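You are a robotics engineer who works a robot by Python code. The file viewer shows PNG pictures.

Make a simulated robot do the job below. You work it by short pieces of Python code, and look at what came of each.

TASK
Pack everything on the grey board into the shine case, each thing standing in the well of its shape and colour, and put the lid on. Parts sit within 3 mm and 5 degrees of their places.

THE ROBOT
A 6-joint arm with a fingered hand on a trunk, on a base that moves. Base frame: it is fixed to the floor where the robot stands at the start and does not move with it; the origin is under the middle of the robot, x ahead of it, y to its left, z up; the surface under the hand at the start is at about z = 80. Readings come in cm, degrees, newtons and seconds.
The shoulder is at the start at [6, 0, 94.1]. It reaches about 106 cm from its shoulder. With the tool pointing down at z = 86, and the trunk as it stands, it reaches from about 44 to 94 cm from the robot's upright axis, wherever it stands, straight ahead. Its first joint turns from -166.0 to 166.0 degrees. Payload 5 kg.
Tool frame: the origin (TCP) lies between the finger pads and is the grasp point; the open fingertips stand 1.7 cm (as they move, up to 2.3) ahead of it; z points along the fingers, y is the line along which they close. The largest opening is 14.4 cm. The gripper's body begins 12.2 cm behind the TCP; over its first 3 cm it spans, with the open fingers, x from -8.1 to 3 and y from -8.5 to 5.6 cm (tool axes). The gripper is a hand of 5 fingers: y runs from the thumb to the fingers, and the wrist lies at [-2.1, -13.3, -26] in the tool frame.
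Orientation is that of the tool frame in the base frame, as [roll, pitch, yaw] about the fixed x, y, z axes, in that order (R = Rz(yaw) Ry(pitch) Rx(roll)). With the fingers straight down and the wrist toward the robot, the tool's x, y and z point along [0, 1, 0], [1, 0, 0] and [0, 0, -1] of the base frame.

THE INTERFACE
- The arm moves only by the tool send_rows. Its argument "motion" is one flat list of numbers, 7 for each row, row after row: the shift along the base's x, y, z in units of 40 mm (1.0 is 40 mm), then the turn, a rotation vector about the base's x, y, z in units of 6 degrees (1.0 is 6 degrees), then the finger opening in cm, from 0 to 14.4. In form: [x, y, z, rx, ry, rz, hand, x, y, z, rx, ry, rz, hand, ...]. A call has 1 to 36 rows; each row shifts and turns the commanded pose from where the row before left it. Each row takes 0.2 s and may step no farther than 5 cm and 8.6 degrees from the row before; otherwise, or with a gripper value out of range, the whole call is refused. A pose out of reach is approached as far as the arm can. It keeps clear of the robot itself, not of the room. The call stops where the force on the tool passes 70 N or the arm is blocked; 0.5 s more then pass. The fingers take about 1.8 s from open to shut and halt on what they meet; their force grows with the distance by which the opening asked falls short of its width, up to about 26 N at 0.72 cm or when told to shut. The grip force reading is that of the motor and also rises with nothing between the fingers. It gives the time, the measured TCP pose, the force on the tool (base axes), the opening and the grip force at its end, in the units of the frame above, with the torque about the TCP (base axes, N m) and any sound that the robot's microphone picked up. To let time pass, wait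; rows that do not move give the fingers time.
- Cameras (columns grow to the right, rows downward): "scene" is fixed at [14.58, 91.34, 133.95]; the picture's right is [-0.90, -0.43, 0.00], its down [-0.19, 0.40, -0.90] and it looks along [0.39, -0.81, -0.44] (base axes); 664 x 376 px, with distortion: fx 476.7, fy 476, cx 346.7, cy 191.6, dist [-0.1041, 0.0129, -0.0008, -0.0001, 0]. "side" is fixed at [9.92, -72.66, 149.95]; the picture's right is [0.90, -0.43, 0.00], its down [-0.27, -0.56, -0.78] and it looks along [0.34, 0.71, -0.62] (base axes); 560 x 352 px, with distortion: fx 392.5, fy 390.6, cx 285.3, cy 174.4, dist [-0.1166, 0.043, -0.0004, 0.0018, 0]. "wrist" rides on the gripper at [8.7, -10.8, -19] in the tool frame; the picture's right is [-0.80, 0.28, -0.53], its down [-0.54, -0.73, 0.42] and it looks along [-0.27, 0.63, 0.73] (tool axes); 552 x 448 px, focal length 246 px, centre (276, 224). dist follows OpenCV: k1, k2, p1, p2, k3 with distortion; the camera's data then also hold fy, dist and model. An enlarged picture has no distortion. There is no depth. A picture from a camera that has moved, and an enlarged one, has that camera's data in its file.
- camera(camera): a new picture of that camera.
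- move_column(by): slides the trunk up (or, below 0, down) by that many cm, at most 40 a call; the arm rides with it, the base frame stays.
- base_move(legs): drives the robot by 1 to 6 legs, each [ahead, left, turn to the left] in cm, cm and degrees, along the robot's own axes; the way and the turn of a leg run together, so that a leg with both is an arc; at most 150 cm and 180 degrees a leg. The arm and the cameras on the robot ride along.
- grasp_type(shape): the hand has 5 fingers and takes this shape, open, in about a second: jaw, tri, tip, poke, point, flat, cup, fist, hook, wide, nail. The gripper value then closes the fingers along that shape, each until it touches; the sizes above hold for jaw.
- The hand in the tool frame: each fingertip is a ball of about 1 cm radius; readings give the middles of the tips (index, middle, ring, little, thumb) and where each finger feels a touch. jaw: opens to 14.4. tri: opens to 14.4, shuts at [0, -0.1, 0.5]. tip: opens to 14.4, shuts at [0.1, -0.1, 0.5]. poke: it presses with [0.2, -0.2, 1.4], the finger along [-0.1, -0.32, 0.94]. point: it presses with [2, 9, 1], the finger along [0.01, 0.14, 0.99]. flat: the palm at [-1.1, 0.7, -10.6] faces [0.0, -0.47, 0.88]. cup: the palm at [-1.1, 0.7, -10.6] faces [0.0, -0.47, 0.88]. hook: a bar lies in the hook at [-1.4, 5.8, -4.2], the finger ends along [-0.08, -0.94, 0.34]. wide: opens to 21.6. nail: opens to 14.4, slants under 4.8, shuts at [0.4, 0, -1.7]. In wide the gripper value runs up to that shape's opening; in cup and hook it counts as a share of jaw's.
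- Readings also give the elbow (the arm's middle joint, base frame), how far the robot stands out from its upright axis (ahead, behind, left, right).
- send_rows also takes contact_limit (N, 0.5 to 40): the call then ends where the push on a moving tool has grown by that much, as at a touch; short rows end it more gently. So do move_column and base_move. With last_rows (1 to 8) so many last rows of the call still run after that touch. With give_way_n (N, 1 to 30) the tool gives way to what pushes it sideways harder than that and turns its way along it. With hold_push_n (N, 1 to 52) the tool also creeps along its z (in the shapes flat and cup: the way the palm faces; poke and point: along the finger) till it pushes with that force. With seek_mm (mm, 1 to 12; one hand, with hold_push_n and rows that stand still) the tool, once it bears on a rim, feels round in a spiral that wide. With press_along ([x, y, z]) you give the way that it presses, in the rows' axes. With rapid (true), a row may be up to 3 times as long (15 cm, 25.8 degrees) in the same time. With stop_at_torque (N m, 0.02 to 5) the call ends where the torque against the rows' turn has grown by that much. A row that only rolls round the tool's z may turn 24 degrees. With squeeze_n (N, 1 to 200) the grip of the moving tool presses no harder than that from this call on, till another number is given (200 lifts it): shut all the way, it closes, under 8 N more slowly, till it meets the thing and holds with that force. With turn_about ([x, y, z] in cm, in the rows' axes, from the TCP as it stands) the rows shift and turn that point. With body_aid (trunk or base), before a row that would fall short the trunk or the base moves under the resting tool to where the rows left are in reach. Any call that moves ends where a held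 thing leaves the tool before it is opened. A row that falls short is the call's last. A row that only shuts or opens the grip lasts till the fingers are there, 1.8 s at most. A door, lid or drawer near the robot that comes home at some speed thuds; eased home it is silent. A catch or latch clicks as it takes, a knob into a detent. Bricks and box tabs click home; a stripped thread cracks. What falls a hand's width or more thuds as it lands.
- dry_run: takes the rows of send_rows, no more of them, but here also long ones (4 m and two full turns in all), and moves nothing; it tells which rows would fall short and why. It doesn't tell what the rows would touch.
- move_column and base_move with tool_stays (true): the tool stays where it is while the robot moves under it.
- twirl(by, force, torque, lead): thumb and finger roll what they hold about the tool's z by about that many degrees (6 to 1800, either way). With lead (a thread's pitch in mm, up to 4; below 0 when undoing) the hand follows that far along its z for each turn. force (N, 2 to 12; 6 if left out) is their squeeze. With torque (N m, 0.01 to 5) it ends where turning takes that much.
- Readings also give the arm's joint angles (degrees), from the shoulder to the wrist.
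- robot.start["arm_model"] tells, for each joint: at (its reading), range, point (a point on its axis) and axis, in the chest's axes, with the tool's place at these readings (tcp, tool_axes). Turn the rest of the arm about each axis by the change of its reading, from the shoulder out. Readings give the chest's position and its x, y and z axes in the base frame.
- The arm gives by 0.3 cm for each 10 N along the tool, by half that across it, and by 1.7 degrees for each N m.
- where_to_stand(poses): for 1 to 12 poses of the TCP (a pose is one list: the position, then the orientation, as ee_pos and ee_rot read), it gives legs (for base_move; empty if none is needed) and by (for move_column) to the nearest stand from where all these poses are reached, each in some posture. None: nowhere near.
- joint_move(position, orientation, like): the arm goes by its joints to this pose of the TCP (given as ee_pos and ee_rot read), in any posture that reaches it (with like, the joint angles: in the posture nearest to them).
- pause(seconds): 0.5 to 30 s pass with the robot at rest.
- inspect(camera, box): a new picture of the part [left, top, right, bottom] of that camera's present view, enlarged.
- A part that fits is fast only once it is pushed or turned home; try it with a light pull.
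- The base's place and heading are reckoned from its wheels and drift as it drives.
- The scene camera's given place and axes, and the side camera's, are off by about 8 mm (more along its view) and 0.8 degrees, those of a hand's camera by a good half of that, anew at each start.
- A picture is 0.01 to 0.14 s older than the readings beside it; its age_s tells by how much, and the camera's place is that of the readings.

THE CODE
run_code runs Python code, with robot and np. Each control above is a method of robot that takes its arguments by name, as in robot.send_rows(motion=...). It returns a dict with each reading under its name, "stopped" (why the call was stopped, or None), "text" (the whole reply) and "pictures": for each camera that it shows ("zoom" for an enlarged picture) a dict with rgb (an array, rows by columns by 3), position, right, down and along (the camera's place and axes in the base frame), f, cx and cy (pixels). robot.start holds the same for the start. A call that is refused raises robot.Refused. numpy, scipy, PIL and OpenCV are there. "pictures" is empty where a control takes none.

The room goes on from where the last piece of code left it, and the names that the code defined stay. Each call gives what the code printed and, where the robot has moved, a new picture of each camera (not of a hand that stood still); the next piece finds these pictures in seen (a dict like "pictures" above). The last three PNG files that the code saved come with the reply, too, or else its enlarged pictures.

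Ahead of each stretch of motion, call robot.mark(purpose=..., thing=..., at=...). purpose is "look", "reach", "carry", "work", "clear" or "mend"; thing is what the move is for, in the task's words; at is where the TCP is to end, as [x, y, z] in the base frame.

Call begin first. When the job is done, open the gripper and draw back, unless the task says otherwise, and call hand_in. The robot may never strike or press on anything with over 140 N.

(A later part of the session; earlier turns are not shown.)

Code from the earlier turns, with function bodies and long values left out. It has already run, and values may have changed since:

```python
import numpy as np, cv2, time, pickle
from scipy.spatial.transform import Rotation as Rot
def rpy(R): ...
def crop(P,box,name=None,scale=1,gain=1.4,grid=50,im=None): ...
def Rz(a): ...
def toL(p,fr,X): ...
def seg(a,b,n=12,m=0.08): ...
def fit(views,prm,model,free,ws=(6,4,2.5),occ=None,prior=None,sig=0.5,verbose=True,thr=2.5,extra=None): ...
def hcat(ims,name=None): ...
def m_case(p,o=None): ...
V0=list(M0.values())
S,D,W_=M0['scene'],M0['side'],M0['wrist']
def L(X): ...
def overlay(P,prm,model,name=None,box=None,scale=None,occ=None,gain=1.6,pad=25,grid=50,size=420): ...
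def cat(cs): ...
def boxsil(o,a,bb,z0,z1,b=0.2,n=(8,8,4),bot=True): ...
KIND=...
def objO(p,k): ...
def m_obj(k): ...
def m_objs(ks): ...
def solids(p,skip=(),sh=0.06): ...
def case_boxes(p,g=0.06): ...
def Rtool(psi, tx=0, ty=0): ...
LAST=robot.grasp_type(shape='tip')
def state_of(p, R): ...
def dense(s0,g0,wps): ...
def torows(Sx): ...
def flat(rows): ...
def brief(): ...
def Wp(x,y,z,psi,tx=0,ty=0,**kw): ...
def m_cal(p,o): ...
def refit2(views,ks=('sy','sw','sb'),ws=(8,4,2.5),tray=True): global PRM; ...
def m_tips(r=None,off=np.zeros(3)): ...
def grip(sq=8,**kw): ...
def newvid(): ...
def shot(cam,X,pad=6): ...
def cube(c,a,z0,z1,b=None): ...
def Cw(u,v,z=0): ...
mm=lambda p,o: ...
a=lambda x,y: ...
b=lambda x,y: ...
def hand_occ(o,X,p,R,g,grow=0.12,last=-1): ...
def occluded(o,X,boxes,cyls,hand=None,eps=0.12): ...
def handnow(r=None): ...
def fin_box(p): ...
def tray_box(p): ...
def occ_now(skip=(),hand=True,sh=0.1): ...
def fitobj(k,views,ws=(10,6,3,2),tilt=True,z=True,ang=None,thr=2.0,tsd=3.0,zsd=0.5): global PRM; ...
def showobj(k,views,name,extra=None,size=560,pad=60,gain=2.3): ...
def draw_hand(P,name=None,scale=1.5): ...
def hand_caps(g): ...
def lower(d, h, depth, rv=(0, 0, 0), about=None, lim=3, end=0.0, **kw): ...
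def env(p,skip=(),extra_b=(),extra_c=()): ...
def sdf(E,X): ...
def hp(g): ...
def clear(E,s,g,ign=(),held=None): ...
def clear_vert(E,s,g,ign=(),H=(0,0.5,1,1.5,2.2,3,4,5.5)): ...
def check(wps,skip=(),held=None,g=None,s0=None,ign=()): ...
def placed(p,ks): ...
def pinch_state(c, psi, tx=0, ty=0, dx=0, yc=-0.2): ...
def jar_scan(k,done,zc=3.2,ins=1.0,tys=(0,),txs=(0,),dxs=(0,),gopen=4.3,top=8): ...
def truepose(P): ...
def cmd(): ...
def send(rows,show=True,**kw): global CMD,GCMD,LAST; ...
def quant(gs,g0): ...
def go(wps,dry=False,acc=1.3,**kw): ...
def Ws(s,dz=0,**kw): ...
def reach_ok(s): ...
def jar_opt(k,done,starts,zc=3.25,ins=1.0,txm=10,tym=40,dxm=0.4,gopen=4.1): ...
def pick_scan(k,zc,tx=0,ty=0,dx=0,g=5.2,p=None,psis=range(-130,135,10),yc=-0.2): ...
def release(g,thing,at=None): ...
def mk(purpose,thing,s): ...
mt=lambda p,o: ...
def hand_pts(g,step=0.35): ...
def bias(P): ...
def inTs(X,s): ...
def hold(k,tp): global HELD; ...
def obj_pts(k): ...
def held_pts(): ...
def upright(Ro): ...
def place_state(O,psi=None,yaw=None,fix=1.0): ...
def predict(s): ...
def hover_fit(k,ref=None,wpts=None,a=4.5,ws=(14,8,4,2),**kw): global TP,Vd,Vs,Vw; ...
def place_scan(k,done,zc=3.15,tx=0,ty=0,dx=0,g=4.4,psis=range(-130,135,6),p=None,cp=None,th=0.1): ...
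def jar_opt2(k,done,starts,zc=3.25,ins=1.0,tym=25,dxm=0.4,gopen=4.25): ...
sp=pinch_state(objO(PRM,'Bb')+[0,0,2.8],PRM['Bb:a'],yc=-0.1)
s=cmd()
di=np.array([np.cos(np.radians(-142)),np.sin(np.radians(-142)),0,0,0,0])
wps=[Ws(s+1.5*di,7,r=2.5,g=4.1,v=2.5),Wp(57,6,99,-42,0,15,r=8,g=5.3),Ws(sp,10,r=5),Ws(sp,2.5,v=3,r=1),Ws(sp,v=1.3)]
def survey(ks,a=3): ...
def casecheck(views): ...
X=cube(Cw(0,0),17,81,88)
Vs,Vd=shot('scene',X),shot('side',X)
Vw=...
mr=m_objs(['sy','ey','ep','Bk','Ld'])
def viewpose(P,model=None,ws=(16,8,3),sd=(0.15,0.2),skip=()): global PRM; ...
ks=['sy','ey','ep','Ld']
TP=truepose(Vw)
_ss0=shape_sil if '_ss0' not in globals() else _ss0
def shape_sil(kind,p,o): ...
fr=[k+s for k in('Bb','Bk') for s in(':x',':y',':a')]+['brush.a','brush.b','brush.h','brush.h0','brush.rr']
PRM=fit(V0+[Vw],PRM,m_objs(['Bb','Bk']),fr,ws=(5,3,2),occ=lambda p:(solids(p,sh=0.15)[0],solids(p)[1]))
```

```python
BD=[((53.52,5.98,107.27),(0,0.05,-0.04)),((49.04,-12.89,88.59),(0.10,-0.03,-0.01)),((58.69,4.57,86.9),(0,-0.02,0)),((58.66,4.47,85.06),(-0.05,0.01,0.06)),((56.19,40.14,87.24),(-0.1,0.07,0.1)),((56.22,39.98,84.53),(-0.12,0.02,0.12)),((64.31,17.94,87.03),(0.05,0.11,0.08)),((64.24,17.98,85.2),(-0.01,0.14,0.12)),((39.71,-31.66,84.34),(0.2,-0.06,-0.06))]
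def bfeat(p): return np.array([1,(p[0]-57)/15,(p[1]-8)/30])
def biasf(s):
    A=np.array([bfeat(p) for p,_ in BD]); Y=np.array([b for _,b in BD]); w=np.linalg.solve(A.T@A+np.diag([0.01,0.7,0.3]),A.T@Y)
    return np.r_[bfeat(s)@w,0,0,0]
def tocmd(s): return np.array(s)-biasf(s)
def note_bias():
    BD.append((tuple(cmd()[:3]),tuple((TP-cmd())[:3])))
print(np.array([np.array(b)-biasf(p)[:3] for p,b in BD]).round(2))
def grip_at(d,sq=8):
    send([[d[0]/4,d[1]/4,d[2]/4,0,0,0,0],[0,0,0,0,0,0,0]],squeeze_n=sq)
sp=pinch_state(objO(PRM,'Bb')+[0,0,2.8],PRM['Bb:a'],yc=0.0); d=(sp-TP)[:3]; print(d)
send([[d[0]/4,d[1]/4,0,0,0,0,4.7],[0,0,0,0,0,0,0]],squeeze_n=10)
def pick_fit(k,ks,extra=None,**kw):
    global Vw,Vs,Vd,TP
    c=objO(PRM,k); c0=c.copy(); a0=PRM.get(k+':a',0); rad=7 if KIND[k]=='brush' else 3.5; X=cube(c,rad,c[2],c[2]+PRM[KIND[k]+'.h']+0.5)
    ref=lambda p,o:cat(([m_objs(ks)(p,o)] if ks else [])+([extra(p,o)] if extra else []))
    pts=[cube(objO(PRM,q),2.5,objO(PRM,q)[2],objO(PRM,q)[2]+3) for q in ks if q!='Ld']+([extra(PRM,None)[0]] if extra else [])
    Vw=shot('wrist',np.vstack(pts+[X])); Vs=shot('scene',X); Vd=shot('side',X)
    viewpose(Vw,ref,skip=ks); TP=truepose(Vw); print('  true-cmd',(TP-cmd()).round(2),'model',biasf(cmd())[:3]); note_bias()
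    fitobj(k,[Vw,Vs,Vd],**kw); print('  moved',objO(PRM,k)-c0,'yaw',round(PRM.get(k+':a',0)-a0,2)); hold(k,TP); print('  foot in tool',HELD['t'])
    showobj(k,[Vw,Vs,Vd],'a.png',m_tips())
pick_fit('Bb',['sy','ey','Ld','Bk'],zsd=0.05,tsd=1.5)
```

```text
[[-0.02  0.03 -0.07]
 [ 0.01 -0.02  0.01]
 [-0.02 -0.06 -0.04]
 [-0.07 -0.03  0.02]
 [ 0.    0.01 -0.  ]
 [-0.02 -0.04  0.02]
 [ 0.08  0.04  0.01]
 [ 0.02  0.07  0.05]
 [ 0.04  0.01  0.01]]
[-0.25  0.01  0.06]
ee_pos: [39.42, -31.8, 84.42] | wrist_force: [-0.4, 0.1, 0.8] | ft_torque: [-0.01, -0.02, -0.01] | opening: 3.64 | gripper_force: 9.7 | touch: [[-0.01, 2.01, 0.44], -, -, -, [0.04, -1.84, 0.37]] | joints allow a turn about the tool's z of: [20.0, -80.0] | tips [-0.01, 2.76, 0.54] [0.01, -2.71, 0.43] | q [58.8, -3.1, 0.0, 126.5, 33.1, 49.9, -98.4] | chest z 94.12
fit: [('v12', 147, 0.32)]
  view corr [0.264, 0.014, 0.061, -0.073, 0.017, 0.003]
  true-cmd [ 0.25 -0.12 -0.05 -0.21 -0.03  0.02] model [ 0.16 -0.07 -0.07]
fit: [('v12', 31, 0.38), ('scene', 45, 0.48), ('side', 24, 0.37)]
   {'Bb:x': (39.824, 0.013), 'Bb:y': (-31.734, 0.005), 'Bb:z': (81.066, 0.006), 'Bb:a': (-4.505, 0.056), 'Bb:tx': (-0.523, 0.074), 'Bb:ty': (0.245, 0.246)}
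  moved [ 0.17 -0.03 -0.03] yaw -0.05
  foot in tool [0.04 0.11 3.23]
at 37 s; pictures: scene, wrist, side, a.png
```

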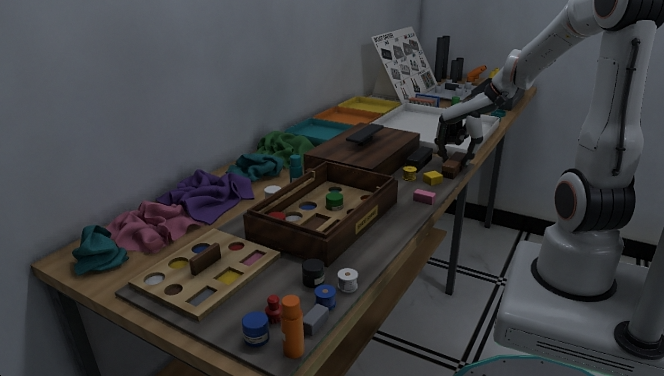

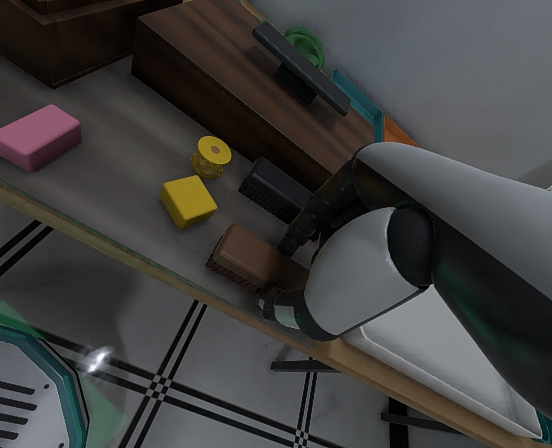

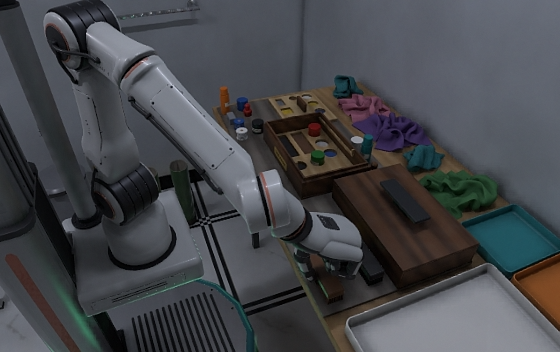

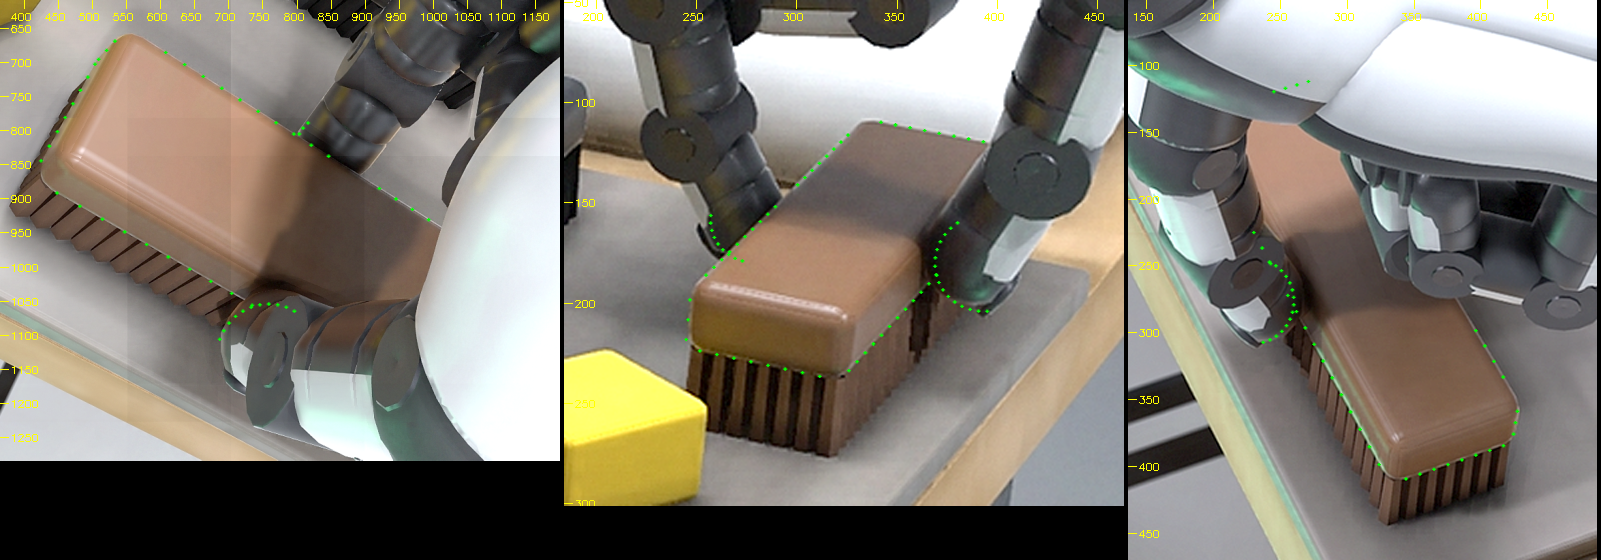

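```python
def carry(k,thing,O,psi=None,yaw=None,hover=0.8,lift=9.0,fix=1.0,via=None,dry=False,r1=3,r2=3,depth=1.0,**kw):
    global SH
    s=cmd(); SH=tocmd(place_state(np.array(O)+[0,0,hover],psi,yaw,fix)); top=SH.copy(); top[2]=max(s[2]+lift,SH[2]+3)
    up=s.copy(); up[2]=s[2]+lift
    wps=[Ws(up,r=r1)]+(via or [])+[Ws(top,r=r2),Ws(SH,v=2.0)]
    check(wps,skip=[k],held=held_pts(),g=handnow()[2])
    if dry: go(wps,dry=True); return
    mk('carry',thing,SH-[0,0,hover+depth,0,0,0]); go(wps,**kw)
PRM['Bb:tx']=PRM['Bb:ty']=0.; PRM['Bb:z']=PRM['zb']; hold('Bb',TP)
carry('Bb','brown brush',Cw(0,7.2),yaw=PRM['Ca'],lift=10,r1=5,r2=3)
hover_fit('Bb',a=7); note_bias()
```

```text
clear: {'board': (1.91, 'i_dist', [39.4, -31.8, 84.4, -4.7]), 'ey': (2.14, 'held', [39.4, -31.8, 86.8, -4.6]), 'wall': (1.44, 'held', [59.2, 15.1, 86.6, -4.5])} | ik err 0.0000 end q [-20.   1.   0. 118. -39.  34.  38.] min |j6| 34
ee_pos: [59.11, 14.83, 86.69] | wrist_force: [1.0, -0.1, -0.6] | ft_torque: [0.0, -0.02, -0.03] | opening: 3.56 | gripper_force: 9.9 | touch: [[-0.07, 2.04, 0.46], -, -, -, [-0.05, -1.82, 0.43]] | joints allow a turn about the tool's z of: [200.0, -10.0] | tips [-0.01, 2.76, 0.54] [0.01, -2.71, 0.43] | q [-19.2, 0.4, 0.0, 119.0, -38.5, 33.7, 37.4] | chest z 94.04
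  rows 20 cmd [59.19 15.12 86.63 -4.52 -0.03  0.02] read-cmd [-0.08 -0.29  0.06 -0.04 -0.1   0.06]
fit: [('v13', 188, 0.2)]
  view corr [-0.07, 0.087, 0.03, -0.089, 0.026, -0.039]
  true [59.05 15.01 86.63 -4.6  -0.11 -0.  ] true-cmd [-0.14 -0.11 -0.   -0.08 -0.08 -0.03]
fit: [('v13', 33, 0.2), ('scene', 28, 0.62), ('side', 44, 0.53)]
   {'Bb:x': (59.195, 0.012), 'Bb:y': (15.042, 0.005), 'Bb:z': (83.426, 0.007), 'Bb:a': (-4.054, 0.069), 'Bb:tx': (-0.086, 0.086), 'Bb:ty': (-0.051, 0.218)}
  vs predicted [ 0.02  0.   -0.01] case frame [-0.09  7.04  0.73]
at 42 s; pictures: scene, wrist, side, a.png
```

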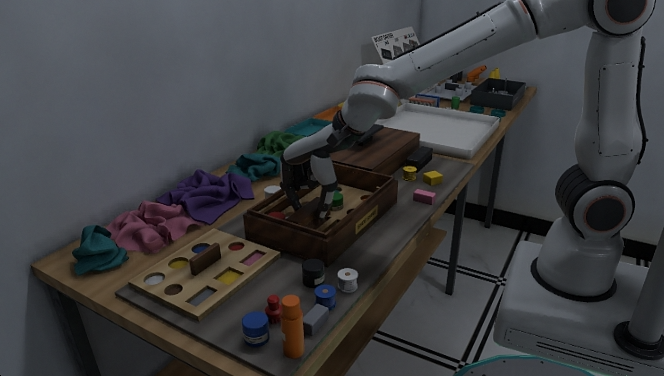

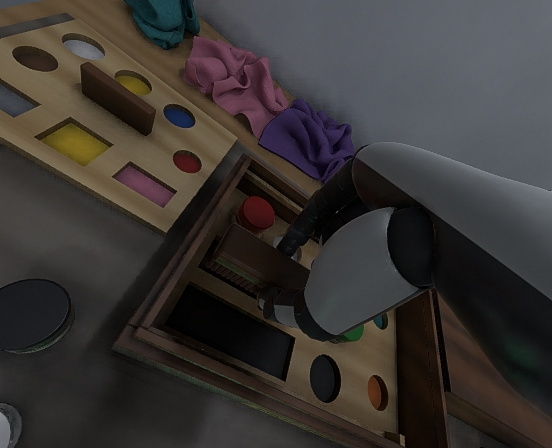

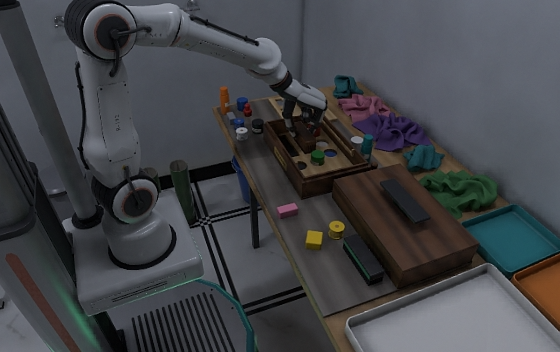

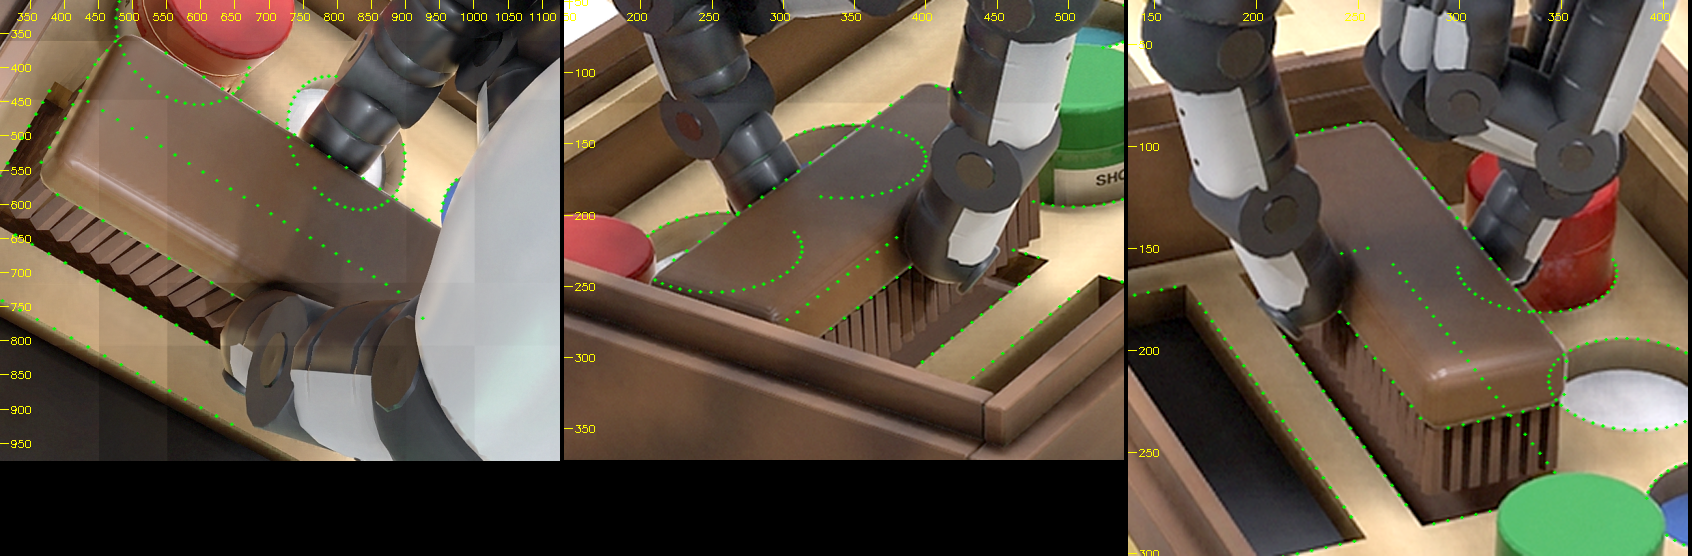

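```python
def insert(k,O,yaw=None,depth=1.0,level=False,**kw):
    o=objO(PRM,k); rv=np.zeros(3)
    if level: rv[:2]=-PRM.get(k+':tx',0),-PRM.get(k+':ty',0)
    if yaw is not None: rv[2]=((yaw-PRM[k+':a']+90)%180-90)
    lever=o-TP[:3]; d=(np.array(O)-o)-np.cross(np.radians(rv),lever)
    c0=cmd(); lower(d[:2],o[2]-O[2],depth,rv=rv,**kw)
    PRM[k+':x'],PRM[k+':y']=O[0],O[1]; PRM[k+':z']=o[2]+(cmd()[2]-c0[2])
    if yaw is not None: PRM[k+':a']+=rv[2]
def seatcheck(k,ref=None,a=None,fr=None):
    global Vw,Vs,Vd,TP
    c=objO(PRM,k); a=a or (7 if KIND[k]=='brush' else 3.5); X=cube(c,a,c[2],c[2]+PRM[KIND[k]+'.h']+0.5); ref=ref or m_case
    Vs=shot('scene',X); Vd=shot('side',X); Vw=shot('wrist',np.vstack([ref(PRM,c)[0],X])); viewpose(Vw,ref); TP=truepose(Vw); print('  true-cmd',(TP-cmd()).round(2))
    fitobj(k,[Vw,Vs,Vd],ws=(10,6,3,2)); print('  seat',toL(PRM,fr or 'C',objO(PRM,k))[0]); showobj(k,[Vw,Vs,Vd],'a.png')
insert('Bb',Cw(0,7.2),yaw=PRM['Ca'])
seatcheck('Bb')
```

```text
ee_pos: [59.26, 15.18, 84.94] | wrist_force: [0.8, 0.5, -1.3] | ft_torque: [0.01, 0.04, -0.01] | opening: 3.5 | gripper_force: 10.2 | touch: [[-0.07, 1.91, 0.55], -, -, -, [-0.04, -1.81, 0.39]] | joints allow a turn about the tool's z of: [200.0, -10.0] | tips [-0.01, 2.76, 0.54] [0.01, -2.71, 0.43] | q [-19.4, 2.0, 0.0, 119.9, -40.4, 31.4, 41.0] | chest z 94.04
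  moved [ 0.15  0.35 -1.75 -0.03  0.02 -0.02] foot at -1.02
fit: [('v14', 179, 0.2)]
  view corr [-0.11, 0.118, 0.045, -0.086, 0.061, -0.019]
  true-cmd [-0.09 -0.03  0.02  0.21 -0.03 -0.05]
fit: [('v14', 31, 0.2), ('scene', 17, 0.59), ('side', 45, 0.46)]
   {'Bb:x': (59.366, 0.015), 'Bb:y': (15.267, 0.005), 'Bb:z': (81.699, 0.008), 'Bb:a': (-3.503, 0.067), 'Bb:tx': (0.121, 0.089), 'Bb:ty': (-0.653, 0.267)}
  seat [ 0.07  7.27 -0.99]
at 45 s; pictures: scene, wrist, side, a.png
```

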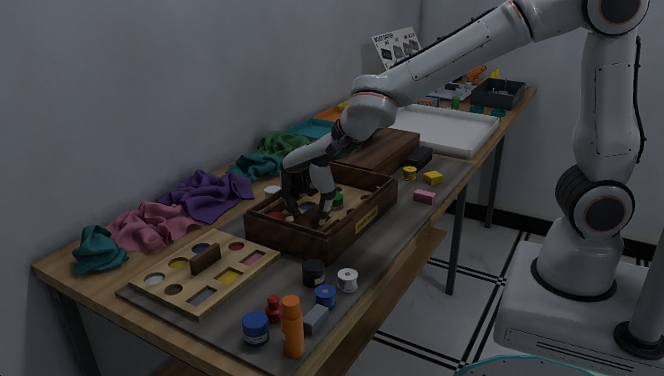

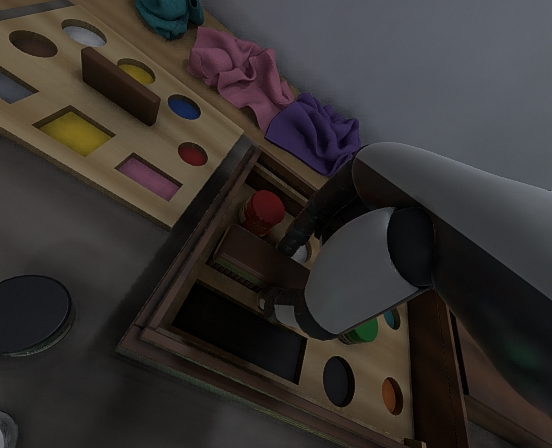

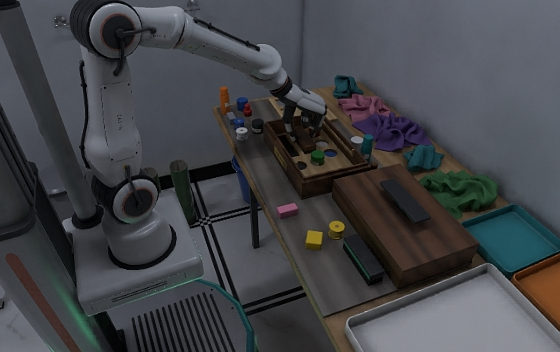

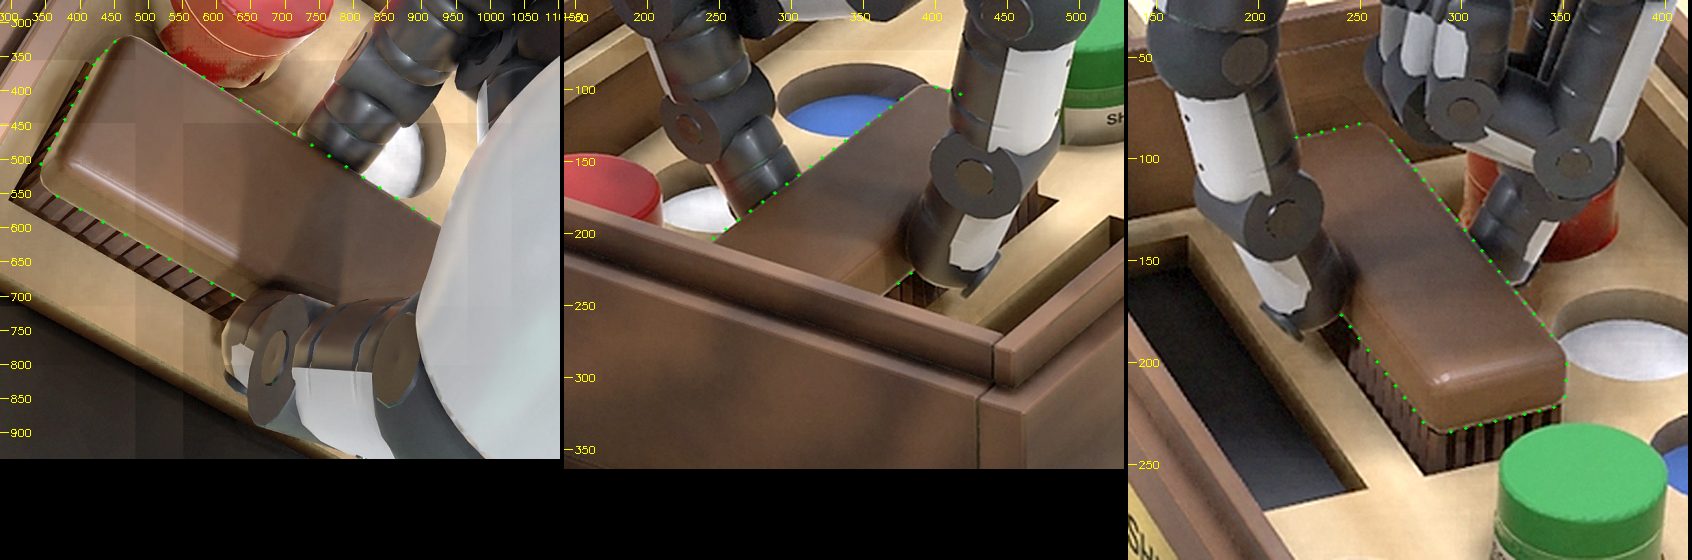

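```python
def settle(k):
    global PRM
    PRM=placed(PRM,[k]); PRM[k+':tx']=PRM[k+':ty']=0.
settle('Bb')
sp=pinch_state(objO(PRM,'Bk')+[0,0,2.85],PRM['Bk:a']-94,yc=0.0); print(sp,reach_ok(sp))
E=env(PRM,skip=['Bk']); print([clear_vert(E,sp,g_) for g_ in(12.0,12.4,12.8)])
s=cmd(); spc=tocmd(sp)
wps=[Ws(s,8,r=3,g=5.0),Ws(spc,11,r=6,g=12.7),Ws(spc,2.3,v=2.2)]
check(wps,skip=['Bb','Bk'],g=None); 
release(4.7,'brown brush'); check(wps,skip=['Bb','Bk'])
```

```text
[ 49.86 -31.52  84.39 -97.57   0.     0.  ] (True, array([ 23.,  10.,   0., 111., -62.,  67.,  81.]), 0.38)
[(0.5565225620636016, 'sy', 't_dist'), (0.3940592732402499, 'sy', 't_dist'), (0.23618362629766598, 'sy', 't_dist')]
  clear: {'plate': (0.83, 'i_dist', [59.3, 15.2, 84.9, -4.6]), 'jr': (1.8, 'DIP', [59.3, 15.2, 86.2, -4.6]), 'Ld': (2.35, 't_dist', [49.7, -31.5, 87.4, -97.6]), 'sy': (1.75, 't_dist', [49.7, -31.5, 86.7, -97.6])} | ik err 0.0000 end q [ 23.   8.   0. 110. -62.  70.  78.] min |j6| 32
  clear: {'jr': (0.75, 'DIP', [59.3, 15.2, 85.0, -4.6]), 'Ld': (2.35, 't_dist', [49.7, -31.5, 87.4, -97.6]), 'sy': (1.75, 't_dist', [49.7, -31.5, 86.7, -97.6])} | ik err 0.0000 end q [ 23.   8.   0. 110. -62.  70.  78.] min |j6| 32
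at 46 s; pictures: scene, wrist, side
```

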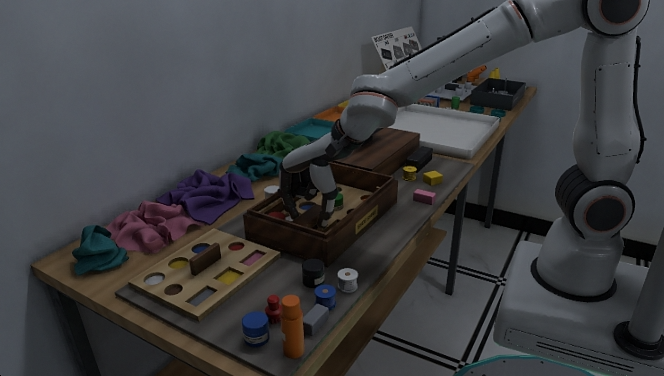

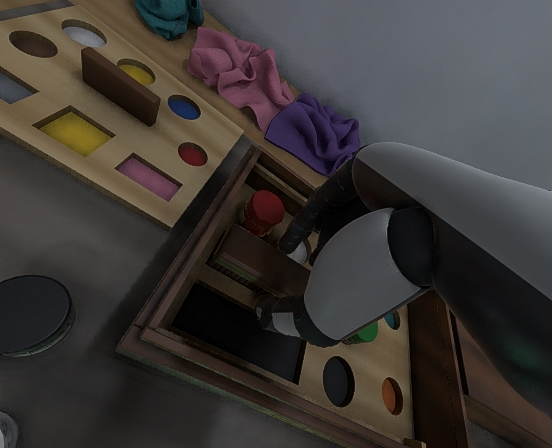

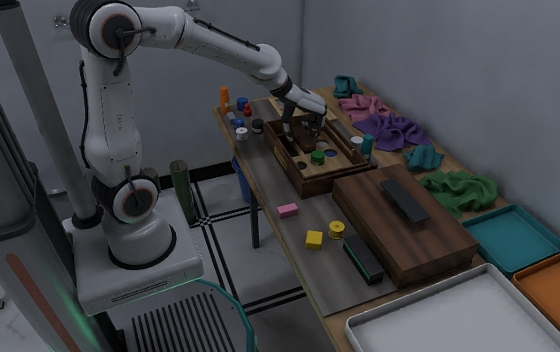

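```python
mk('reach','black brush',sp); go(wps)
def pre_fit(k,ks,extra=None,rad=None,pts=None):
    global Vw,Vs,Vd,TP
    c=objO(PRM,k); rad=rad or (9 if KIND[k]=='brush' else 5); X=cube(c,rad,c[2],c[2]+PRM[KIND[k]+'.h']+3)
    ref=lambda p,o:cat(([m_objs(ks)(p,o)] if ks else [])+([extra(p,o)] if extra else []))
    P_=[cube(objO(PRM,q),2.5,objO(PRM,q)[2],objO(PRM,q)[2]+3) for q in ks if q!='Ld']+([extra(PRM,None)[0]] if extra else [])+([pts] if pts is not None else [])
    Vw=shot('wrist',np.vstack(P_+[X])); Vs=shot('scene',X); Vd=shot('side',X)
    viewpose(Vw,ref,skip=ks); TP=truepose(Vw); print('  true-cmd',(TP-cmd()).round(2),'model',biasf(cmd())[:3]); note_bias()
    r=dict(ee_pos=TP[:3],ee_rot=rpy(Rtool(*TP[3:6])),fingertips=LAST['fingertips'])
    mm=lambda p,o:cat([ref(p,o),m_obj(k)(p,o),m_tips(r)(p,o)])
    hcat([overlay(P,PRM,mm,box=[0,0,P['rgb'].shape[1],P['rgb'].shape[0]],size=640,gain=2.2,grid=100) for P in(Vw,Vs,Vd)],'a.png')
pre_fit('Bk',['Bk','sy','Ld'])
```

```text
ee_pos: [49.75, -31.77, 86.84] | wrist_force: [-0.9, 0.2, -0.4] | ft_torque: [-0.03, 0.0, 0.04] | opening: 12.78 | gripper_force: 0.0 | joints allow a turn about the tool's z of: [160.0, -50.0] | tips [0.03, 7.42, 0.64] [0.0, -7.52, 0.38] | q [22.9, 7.8, 0.0, 110.1, -61.4, 69.1, 77.0] | chest z 94.15
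  rows 19 cmd [ 49.69 -31.47  86.74 -97.57   0.    -0.  ] read-cmd [ 0.06 -0.3   0.1   0.22  0.17  0.01]
fit: [('v15', 147, 0.54)]
  view corr [0.215, -0.069, -0.071, -0.038, -0.036, 0.092]
  true-cmd [ 0.27 -0.18  0.05  0.32  0.14  0.05] model [ 0.17 -0.05 -0.05]
at 51 s; pictures: scene, wrist, side, a.png
```

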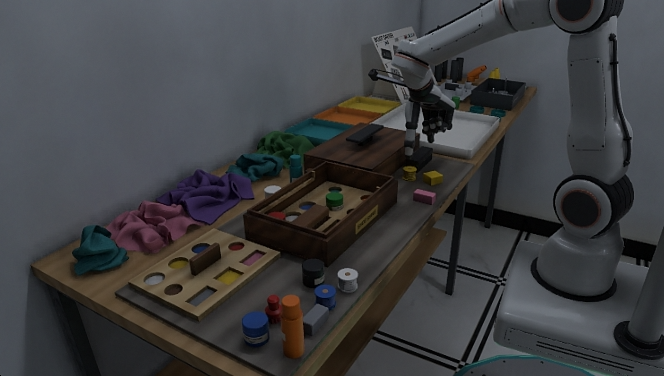

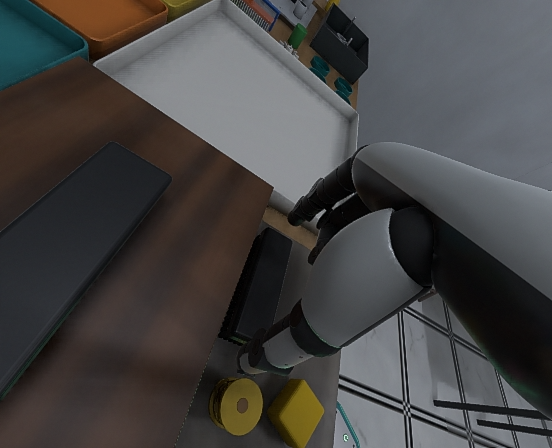

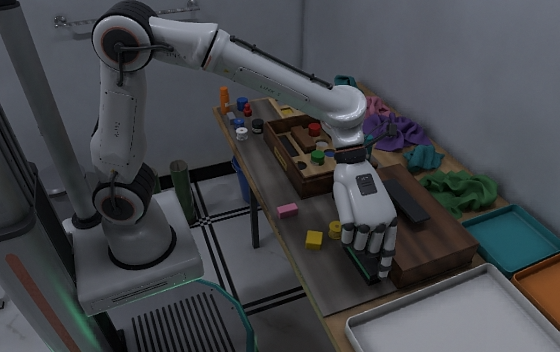

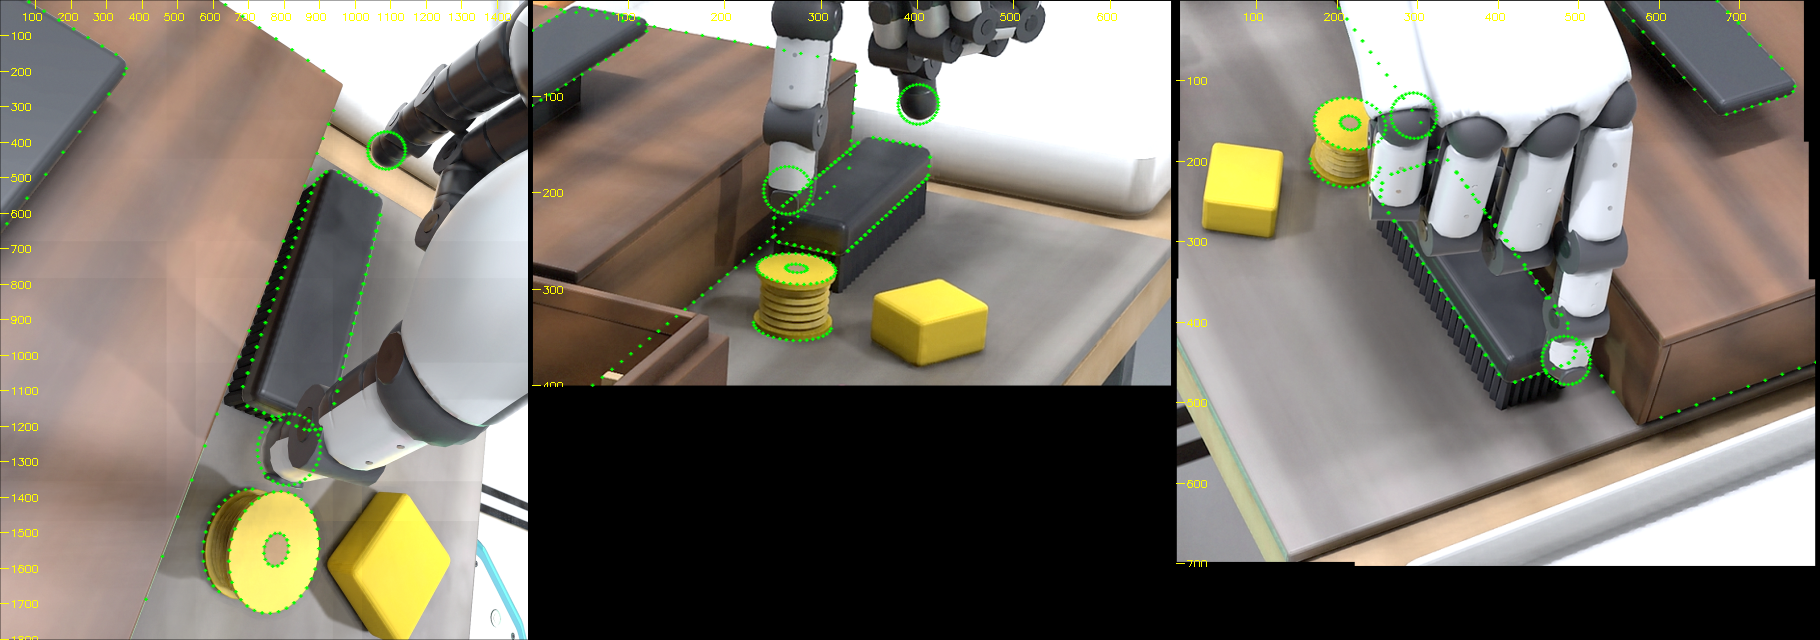

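```python
def bnow(f=0.55):
    m=biasf(cmd()); b=TP-cmd(); b[3:]=0; return m+f*(b-m)
sp=pinch_state(objO(PRM,'Bk')+[0,0,2.85],PRM['Bk:a']-94,yc=-0.13); t=sp-bnow()
go([Ws(t,1.6,r=0.4,v=1.0),Ws(t,v=0.8)],contact_limit=3)
if not LAST['stopped']:
    grip(10); pick_fit('Bk',['sy','ey','Ld'],zsd=0.05,tsd=1.5)
```

```text
ee_pos: [49.51, -31.57, 84.43] | wrist_force: [0.6, -0.2, 0.3] | ft_torque: [0.04, -0.01, 0.02] | opening: 12.78 | gripper_force: 0.1 | joints allow a turn about the tool's z of: [160.0, -50.0] | tips [0.03, 7.42, 0.64] [0.0, -7.52, 0.38] | q [22.9, 9.2, 0.0, 112.0, -61.8, 66.1, 80.6] | chest z 94.15
  rows 4 cmd [ 49.6  -31.51  84.37 -97.57   0.     0.  ] read-cmd [-0.09 -0.06  0.06  0.21  0.23 -0.02]
ee_pos: [49.51, -31.58, 84.47] | wrist_force: [0.5, -0.1, 0.4] | mean force: [0.03, 0.16, 0.27] | ft_torque: [0.0, 0.0, 0.01] | opening: 11.93 | gripper_force: 9.7 | touch: [[-0.11, 6.07, 0.41], -, -, -, [-0.03, -5.93, 0.18]] | joints allow a turn about the tool's z of: [160.0, -50.0] | tips [0.01, 6.73, 0.68] [0.06, -6.95, 0.48] | q [22.9, 9.2, 0.0, 111.9, -61.8, 66.1, 80.6] | chest z 94.15
fit: [('v16', 58, 1.23)]
  view corr [0.171, -0.159, -0.211, 0.098, 0.415, 0.075]
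  true-cmd [ 0.14 -0.06 -0.08  0.26  0.3  -0.42] model [ 0.2  -0.09 -0.02]
fit: [('v16', 40, 0.41), ('scene', 36, 0.7), ('side', 8, 0.13)]
   {'Bk:x': (50.065, 0.018), 'Bk:y': (-31.403, 0.01), 'Bk:z': (81.187, 0.007), 'Bk:a': (-3.763, 0.048), 'Bk:tx': (-0.35, 0.083), 'Bk:ty': (-4.735, 0.335)}
  moved [0.21 0.12 0.09] yaw -0.19
  foot in tool [ 0.32 -0.19  3.1 ]
at 53 s; pictures: scene, wrist, side, a.png
```

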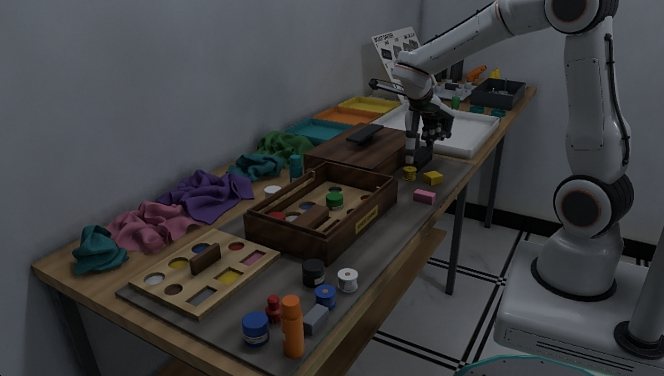

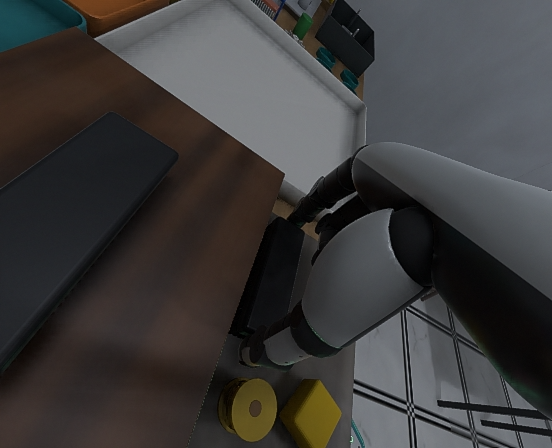

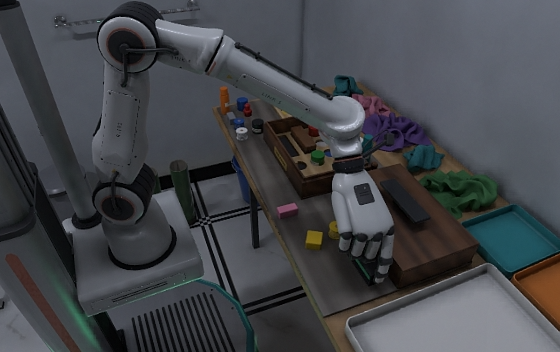

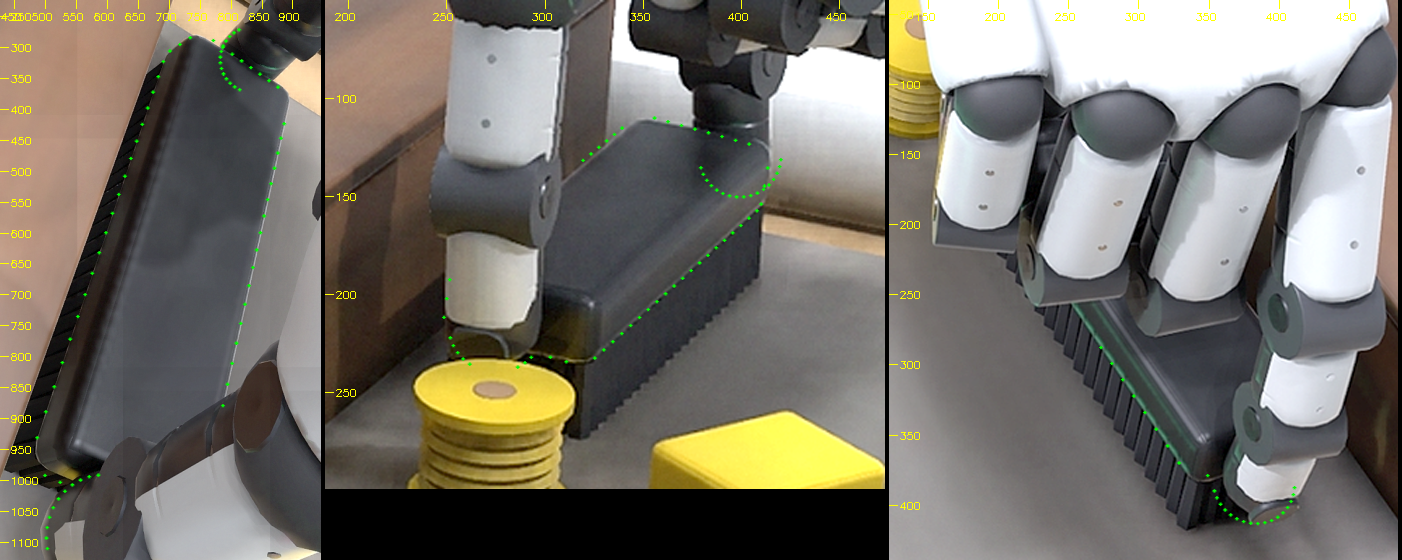

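```python
BD.pop()
o0=objO(PRM,'sy'); X=cube(o0,4,81,85); v1,v2=shot('scene',X),shot('side',X); fitobj('sy',[v1,v2],tilt=False,z=False,ws=(6,3,2)); print(objO(PRM,'sy')-o0)
PRM.update({'Bk:x':49.86,'Bk:y':-31.6,'Bk:z':PRM['zb'],'Bk:tx':0.,'Bk:ty':0.,'Bk:a':-3.6})
fitobj('Bk',[Vs,Vd],tilt=False,z=False,ws=(6,3,2))
Vw=shot('wrist',np.vstack([cube(objO(PRM,'sy'),3,81,85),cube(objO(PRM,'ey'),3,81,85),cube(objO(PRM,'Bk'),3,81,85,7),cube(objO(PRM,'Ld'),3,87,91,8)]))
ks=['sy','ey','Ld','Bk']; viewpose(Vw,m_objs(ks),skip=ks,ws=(24,14,7,3)); TP=truepose(Vw); print((TP-cmd()).round(2)); hold('Bk',TP); print(HELD['t'])
overlay(Vw,PRM,m_objs(ks),'b.png',box=[0,0,Vw['rgb'].shape[1],Vw['rgb'].shape[0]],size=1000,gain=2.2,grid=0); showobj('Bk',[Vw,Vs,Vd],'a.png')
```

```text
fit: [('scene', 68, 0.29), ('side', 30, 0.15)]
   {'sy:x': (49.31, 0.004), 'sy:y': (-21.299, 0.005)}
[ 0.01 -0.    0.  ]
fit: [('scene', 34, 0.12), ('side', 8, 0.08)]
   {'Bk:x': (49.845, 0.006), 'Bk:y': (-31.648, 0.028), 'Bk:a': (-3.595, 0.09)}
fit: [('v17', 178, 0.59)]
  view corr [0.285, -0.198, -0.059, -0.09, -0.107, 0.27]
[ 0.26 -0.1   0.07  0.46  0.18  0.12]
[-0.02  0.05  3.35]
at 53 s; pictures: b.png, a.png
```

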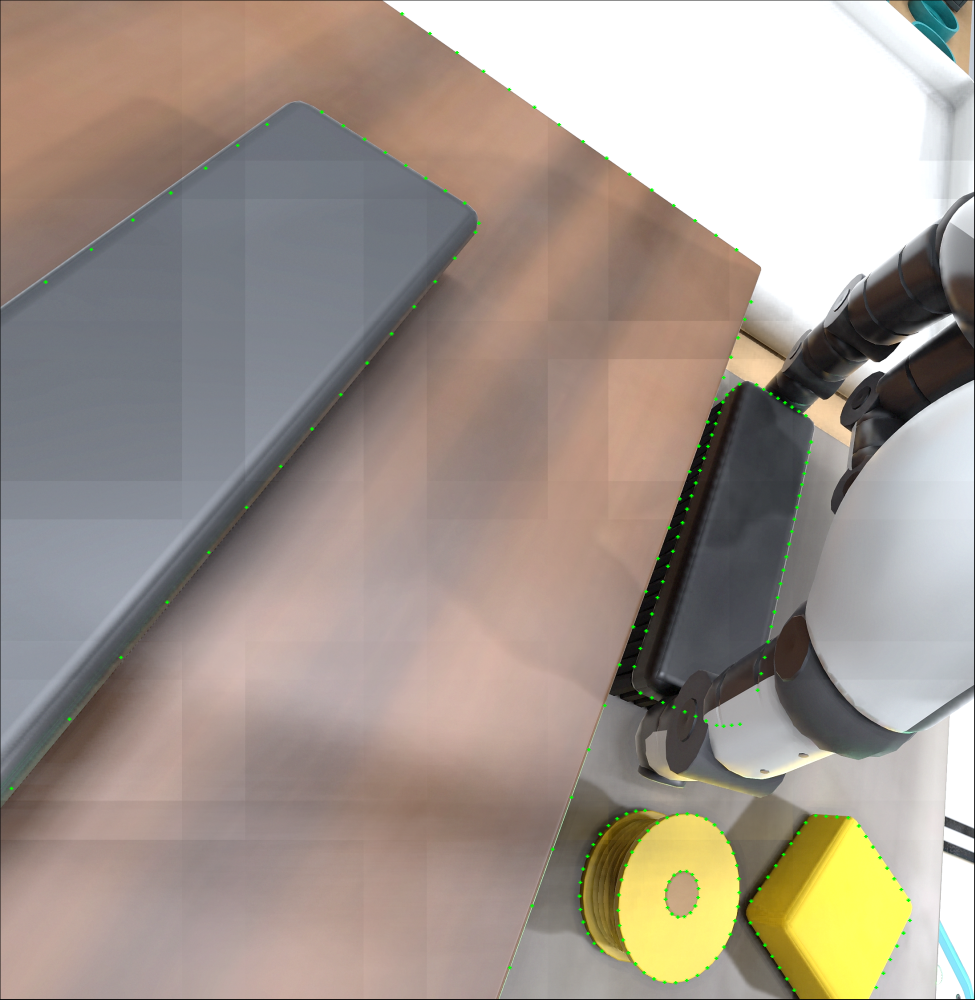

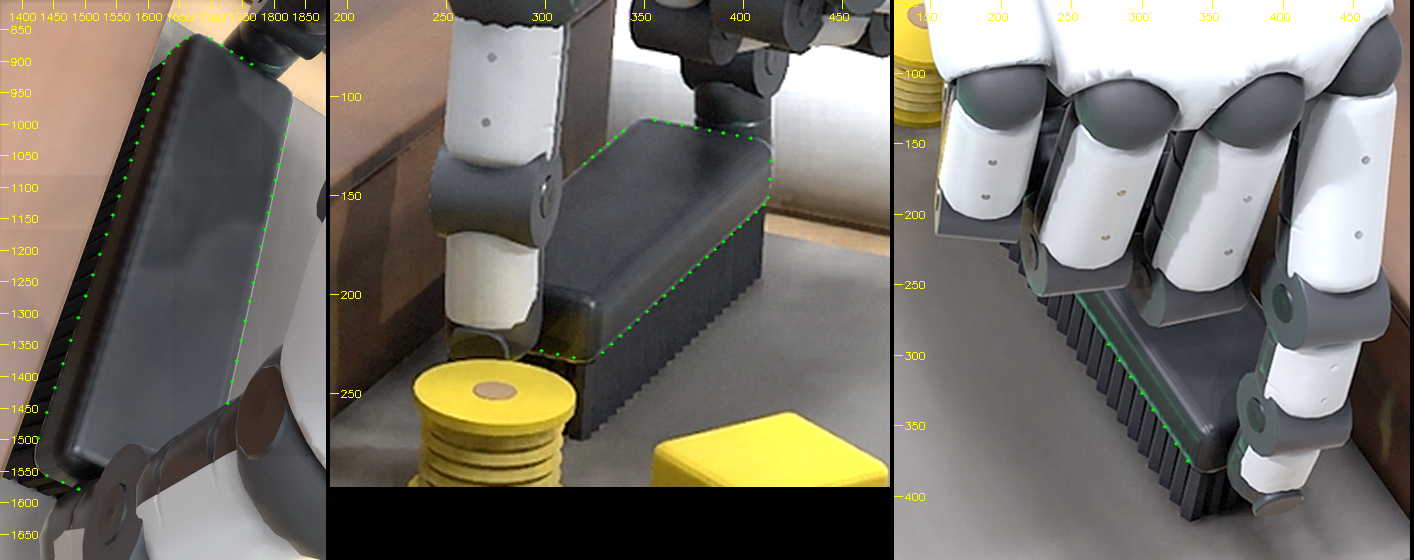

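```python
note_bias()
def tool_for(O,Ro):
    R=Ro@HELD['R'].T; return state_of(np.array(O)-R@HELD['t'],R)
def Rx(a): return Rot.from_rotvec([np.radians(a),0,0]).as_matrix()
TILT=4.5; RoB=Rz(PRM['Ca'])@Rx(-TILT); OB=Cw(-5.5,5.75,-(5.75-1.1)*np.tan(np.radians(TILT)))
sB=tool_for(OB,RoB); print(sB,reach_ok(sB))
E=env(PRM,skip=['Bk'])
for g_ in(11.6,12.0,12.6): print(g_,clear_vert(E,sB,g_))
for i in(0,4): print(L(sB[:3]+Rtool(*sB[3:6])@np.array(LAST['fingertips'][i])))
s=cmd(); SH=tocmd(sB+[0,0,1.5,0,0,0]); top=SH.copy(); top[2]=94.5; up=s.copy(); up[2]=94.5
wps=[Ws(s,4.5,v=2.5,r=1),Ws(up,r=3),Ws(top,r=3),Ws(SH,v=1.8)]
check(wps,skip=['Bk'],held=held_pts(),g=11.7); go(wps,dry=True);
```

```text
[ 53.73  14.47  85.66 -97.87  -4.31   0.4 ] (True, array([-32.,  23.,   0.,  93., -68., 113.,  99.]), 0.33)
11.6 (0.21383718030499282, 'wall', 'IP')
12.0 (0.11108366577207178, 'wall', 'IP')
12.6 (-0.04304660602730444, 'wall', 'IP')
[-5.89 -0.7   2.8 ]
[-5.   12.93  1.97]
  clear: {'sy': (0.61, 't_dist', [49.5, -31.6, 84.5, -97.4]), 'Ld': (2.0, 'held', [49.6, -31.5, 89.6, -97.6]), 'wall': (0.43, 't_dist', [53.7, 14.5, 87.1, -97.9]), 'ledge': (1.1, 'held', [53.7, 14.5, 90.4, -97.9])} | ik err 0.0000 end q [-32.  23.   0.  92. -69. 116.  97.] min |j6| 66
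19 rows; every row is in reach
at 53 s; pictures: scene, wrist, side
```

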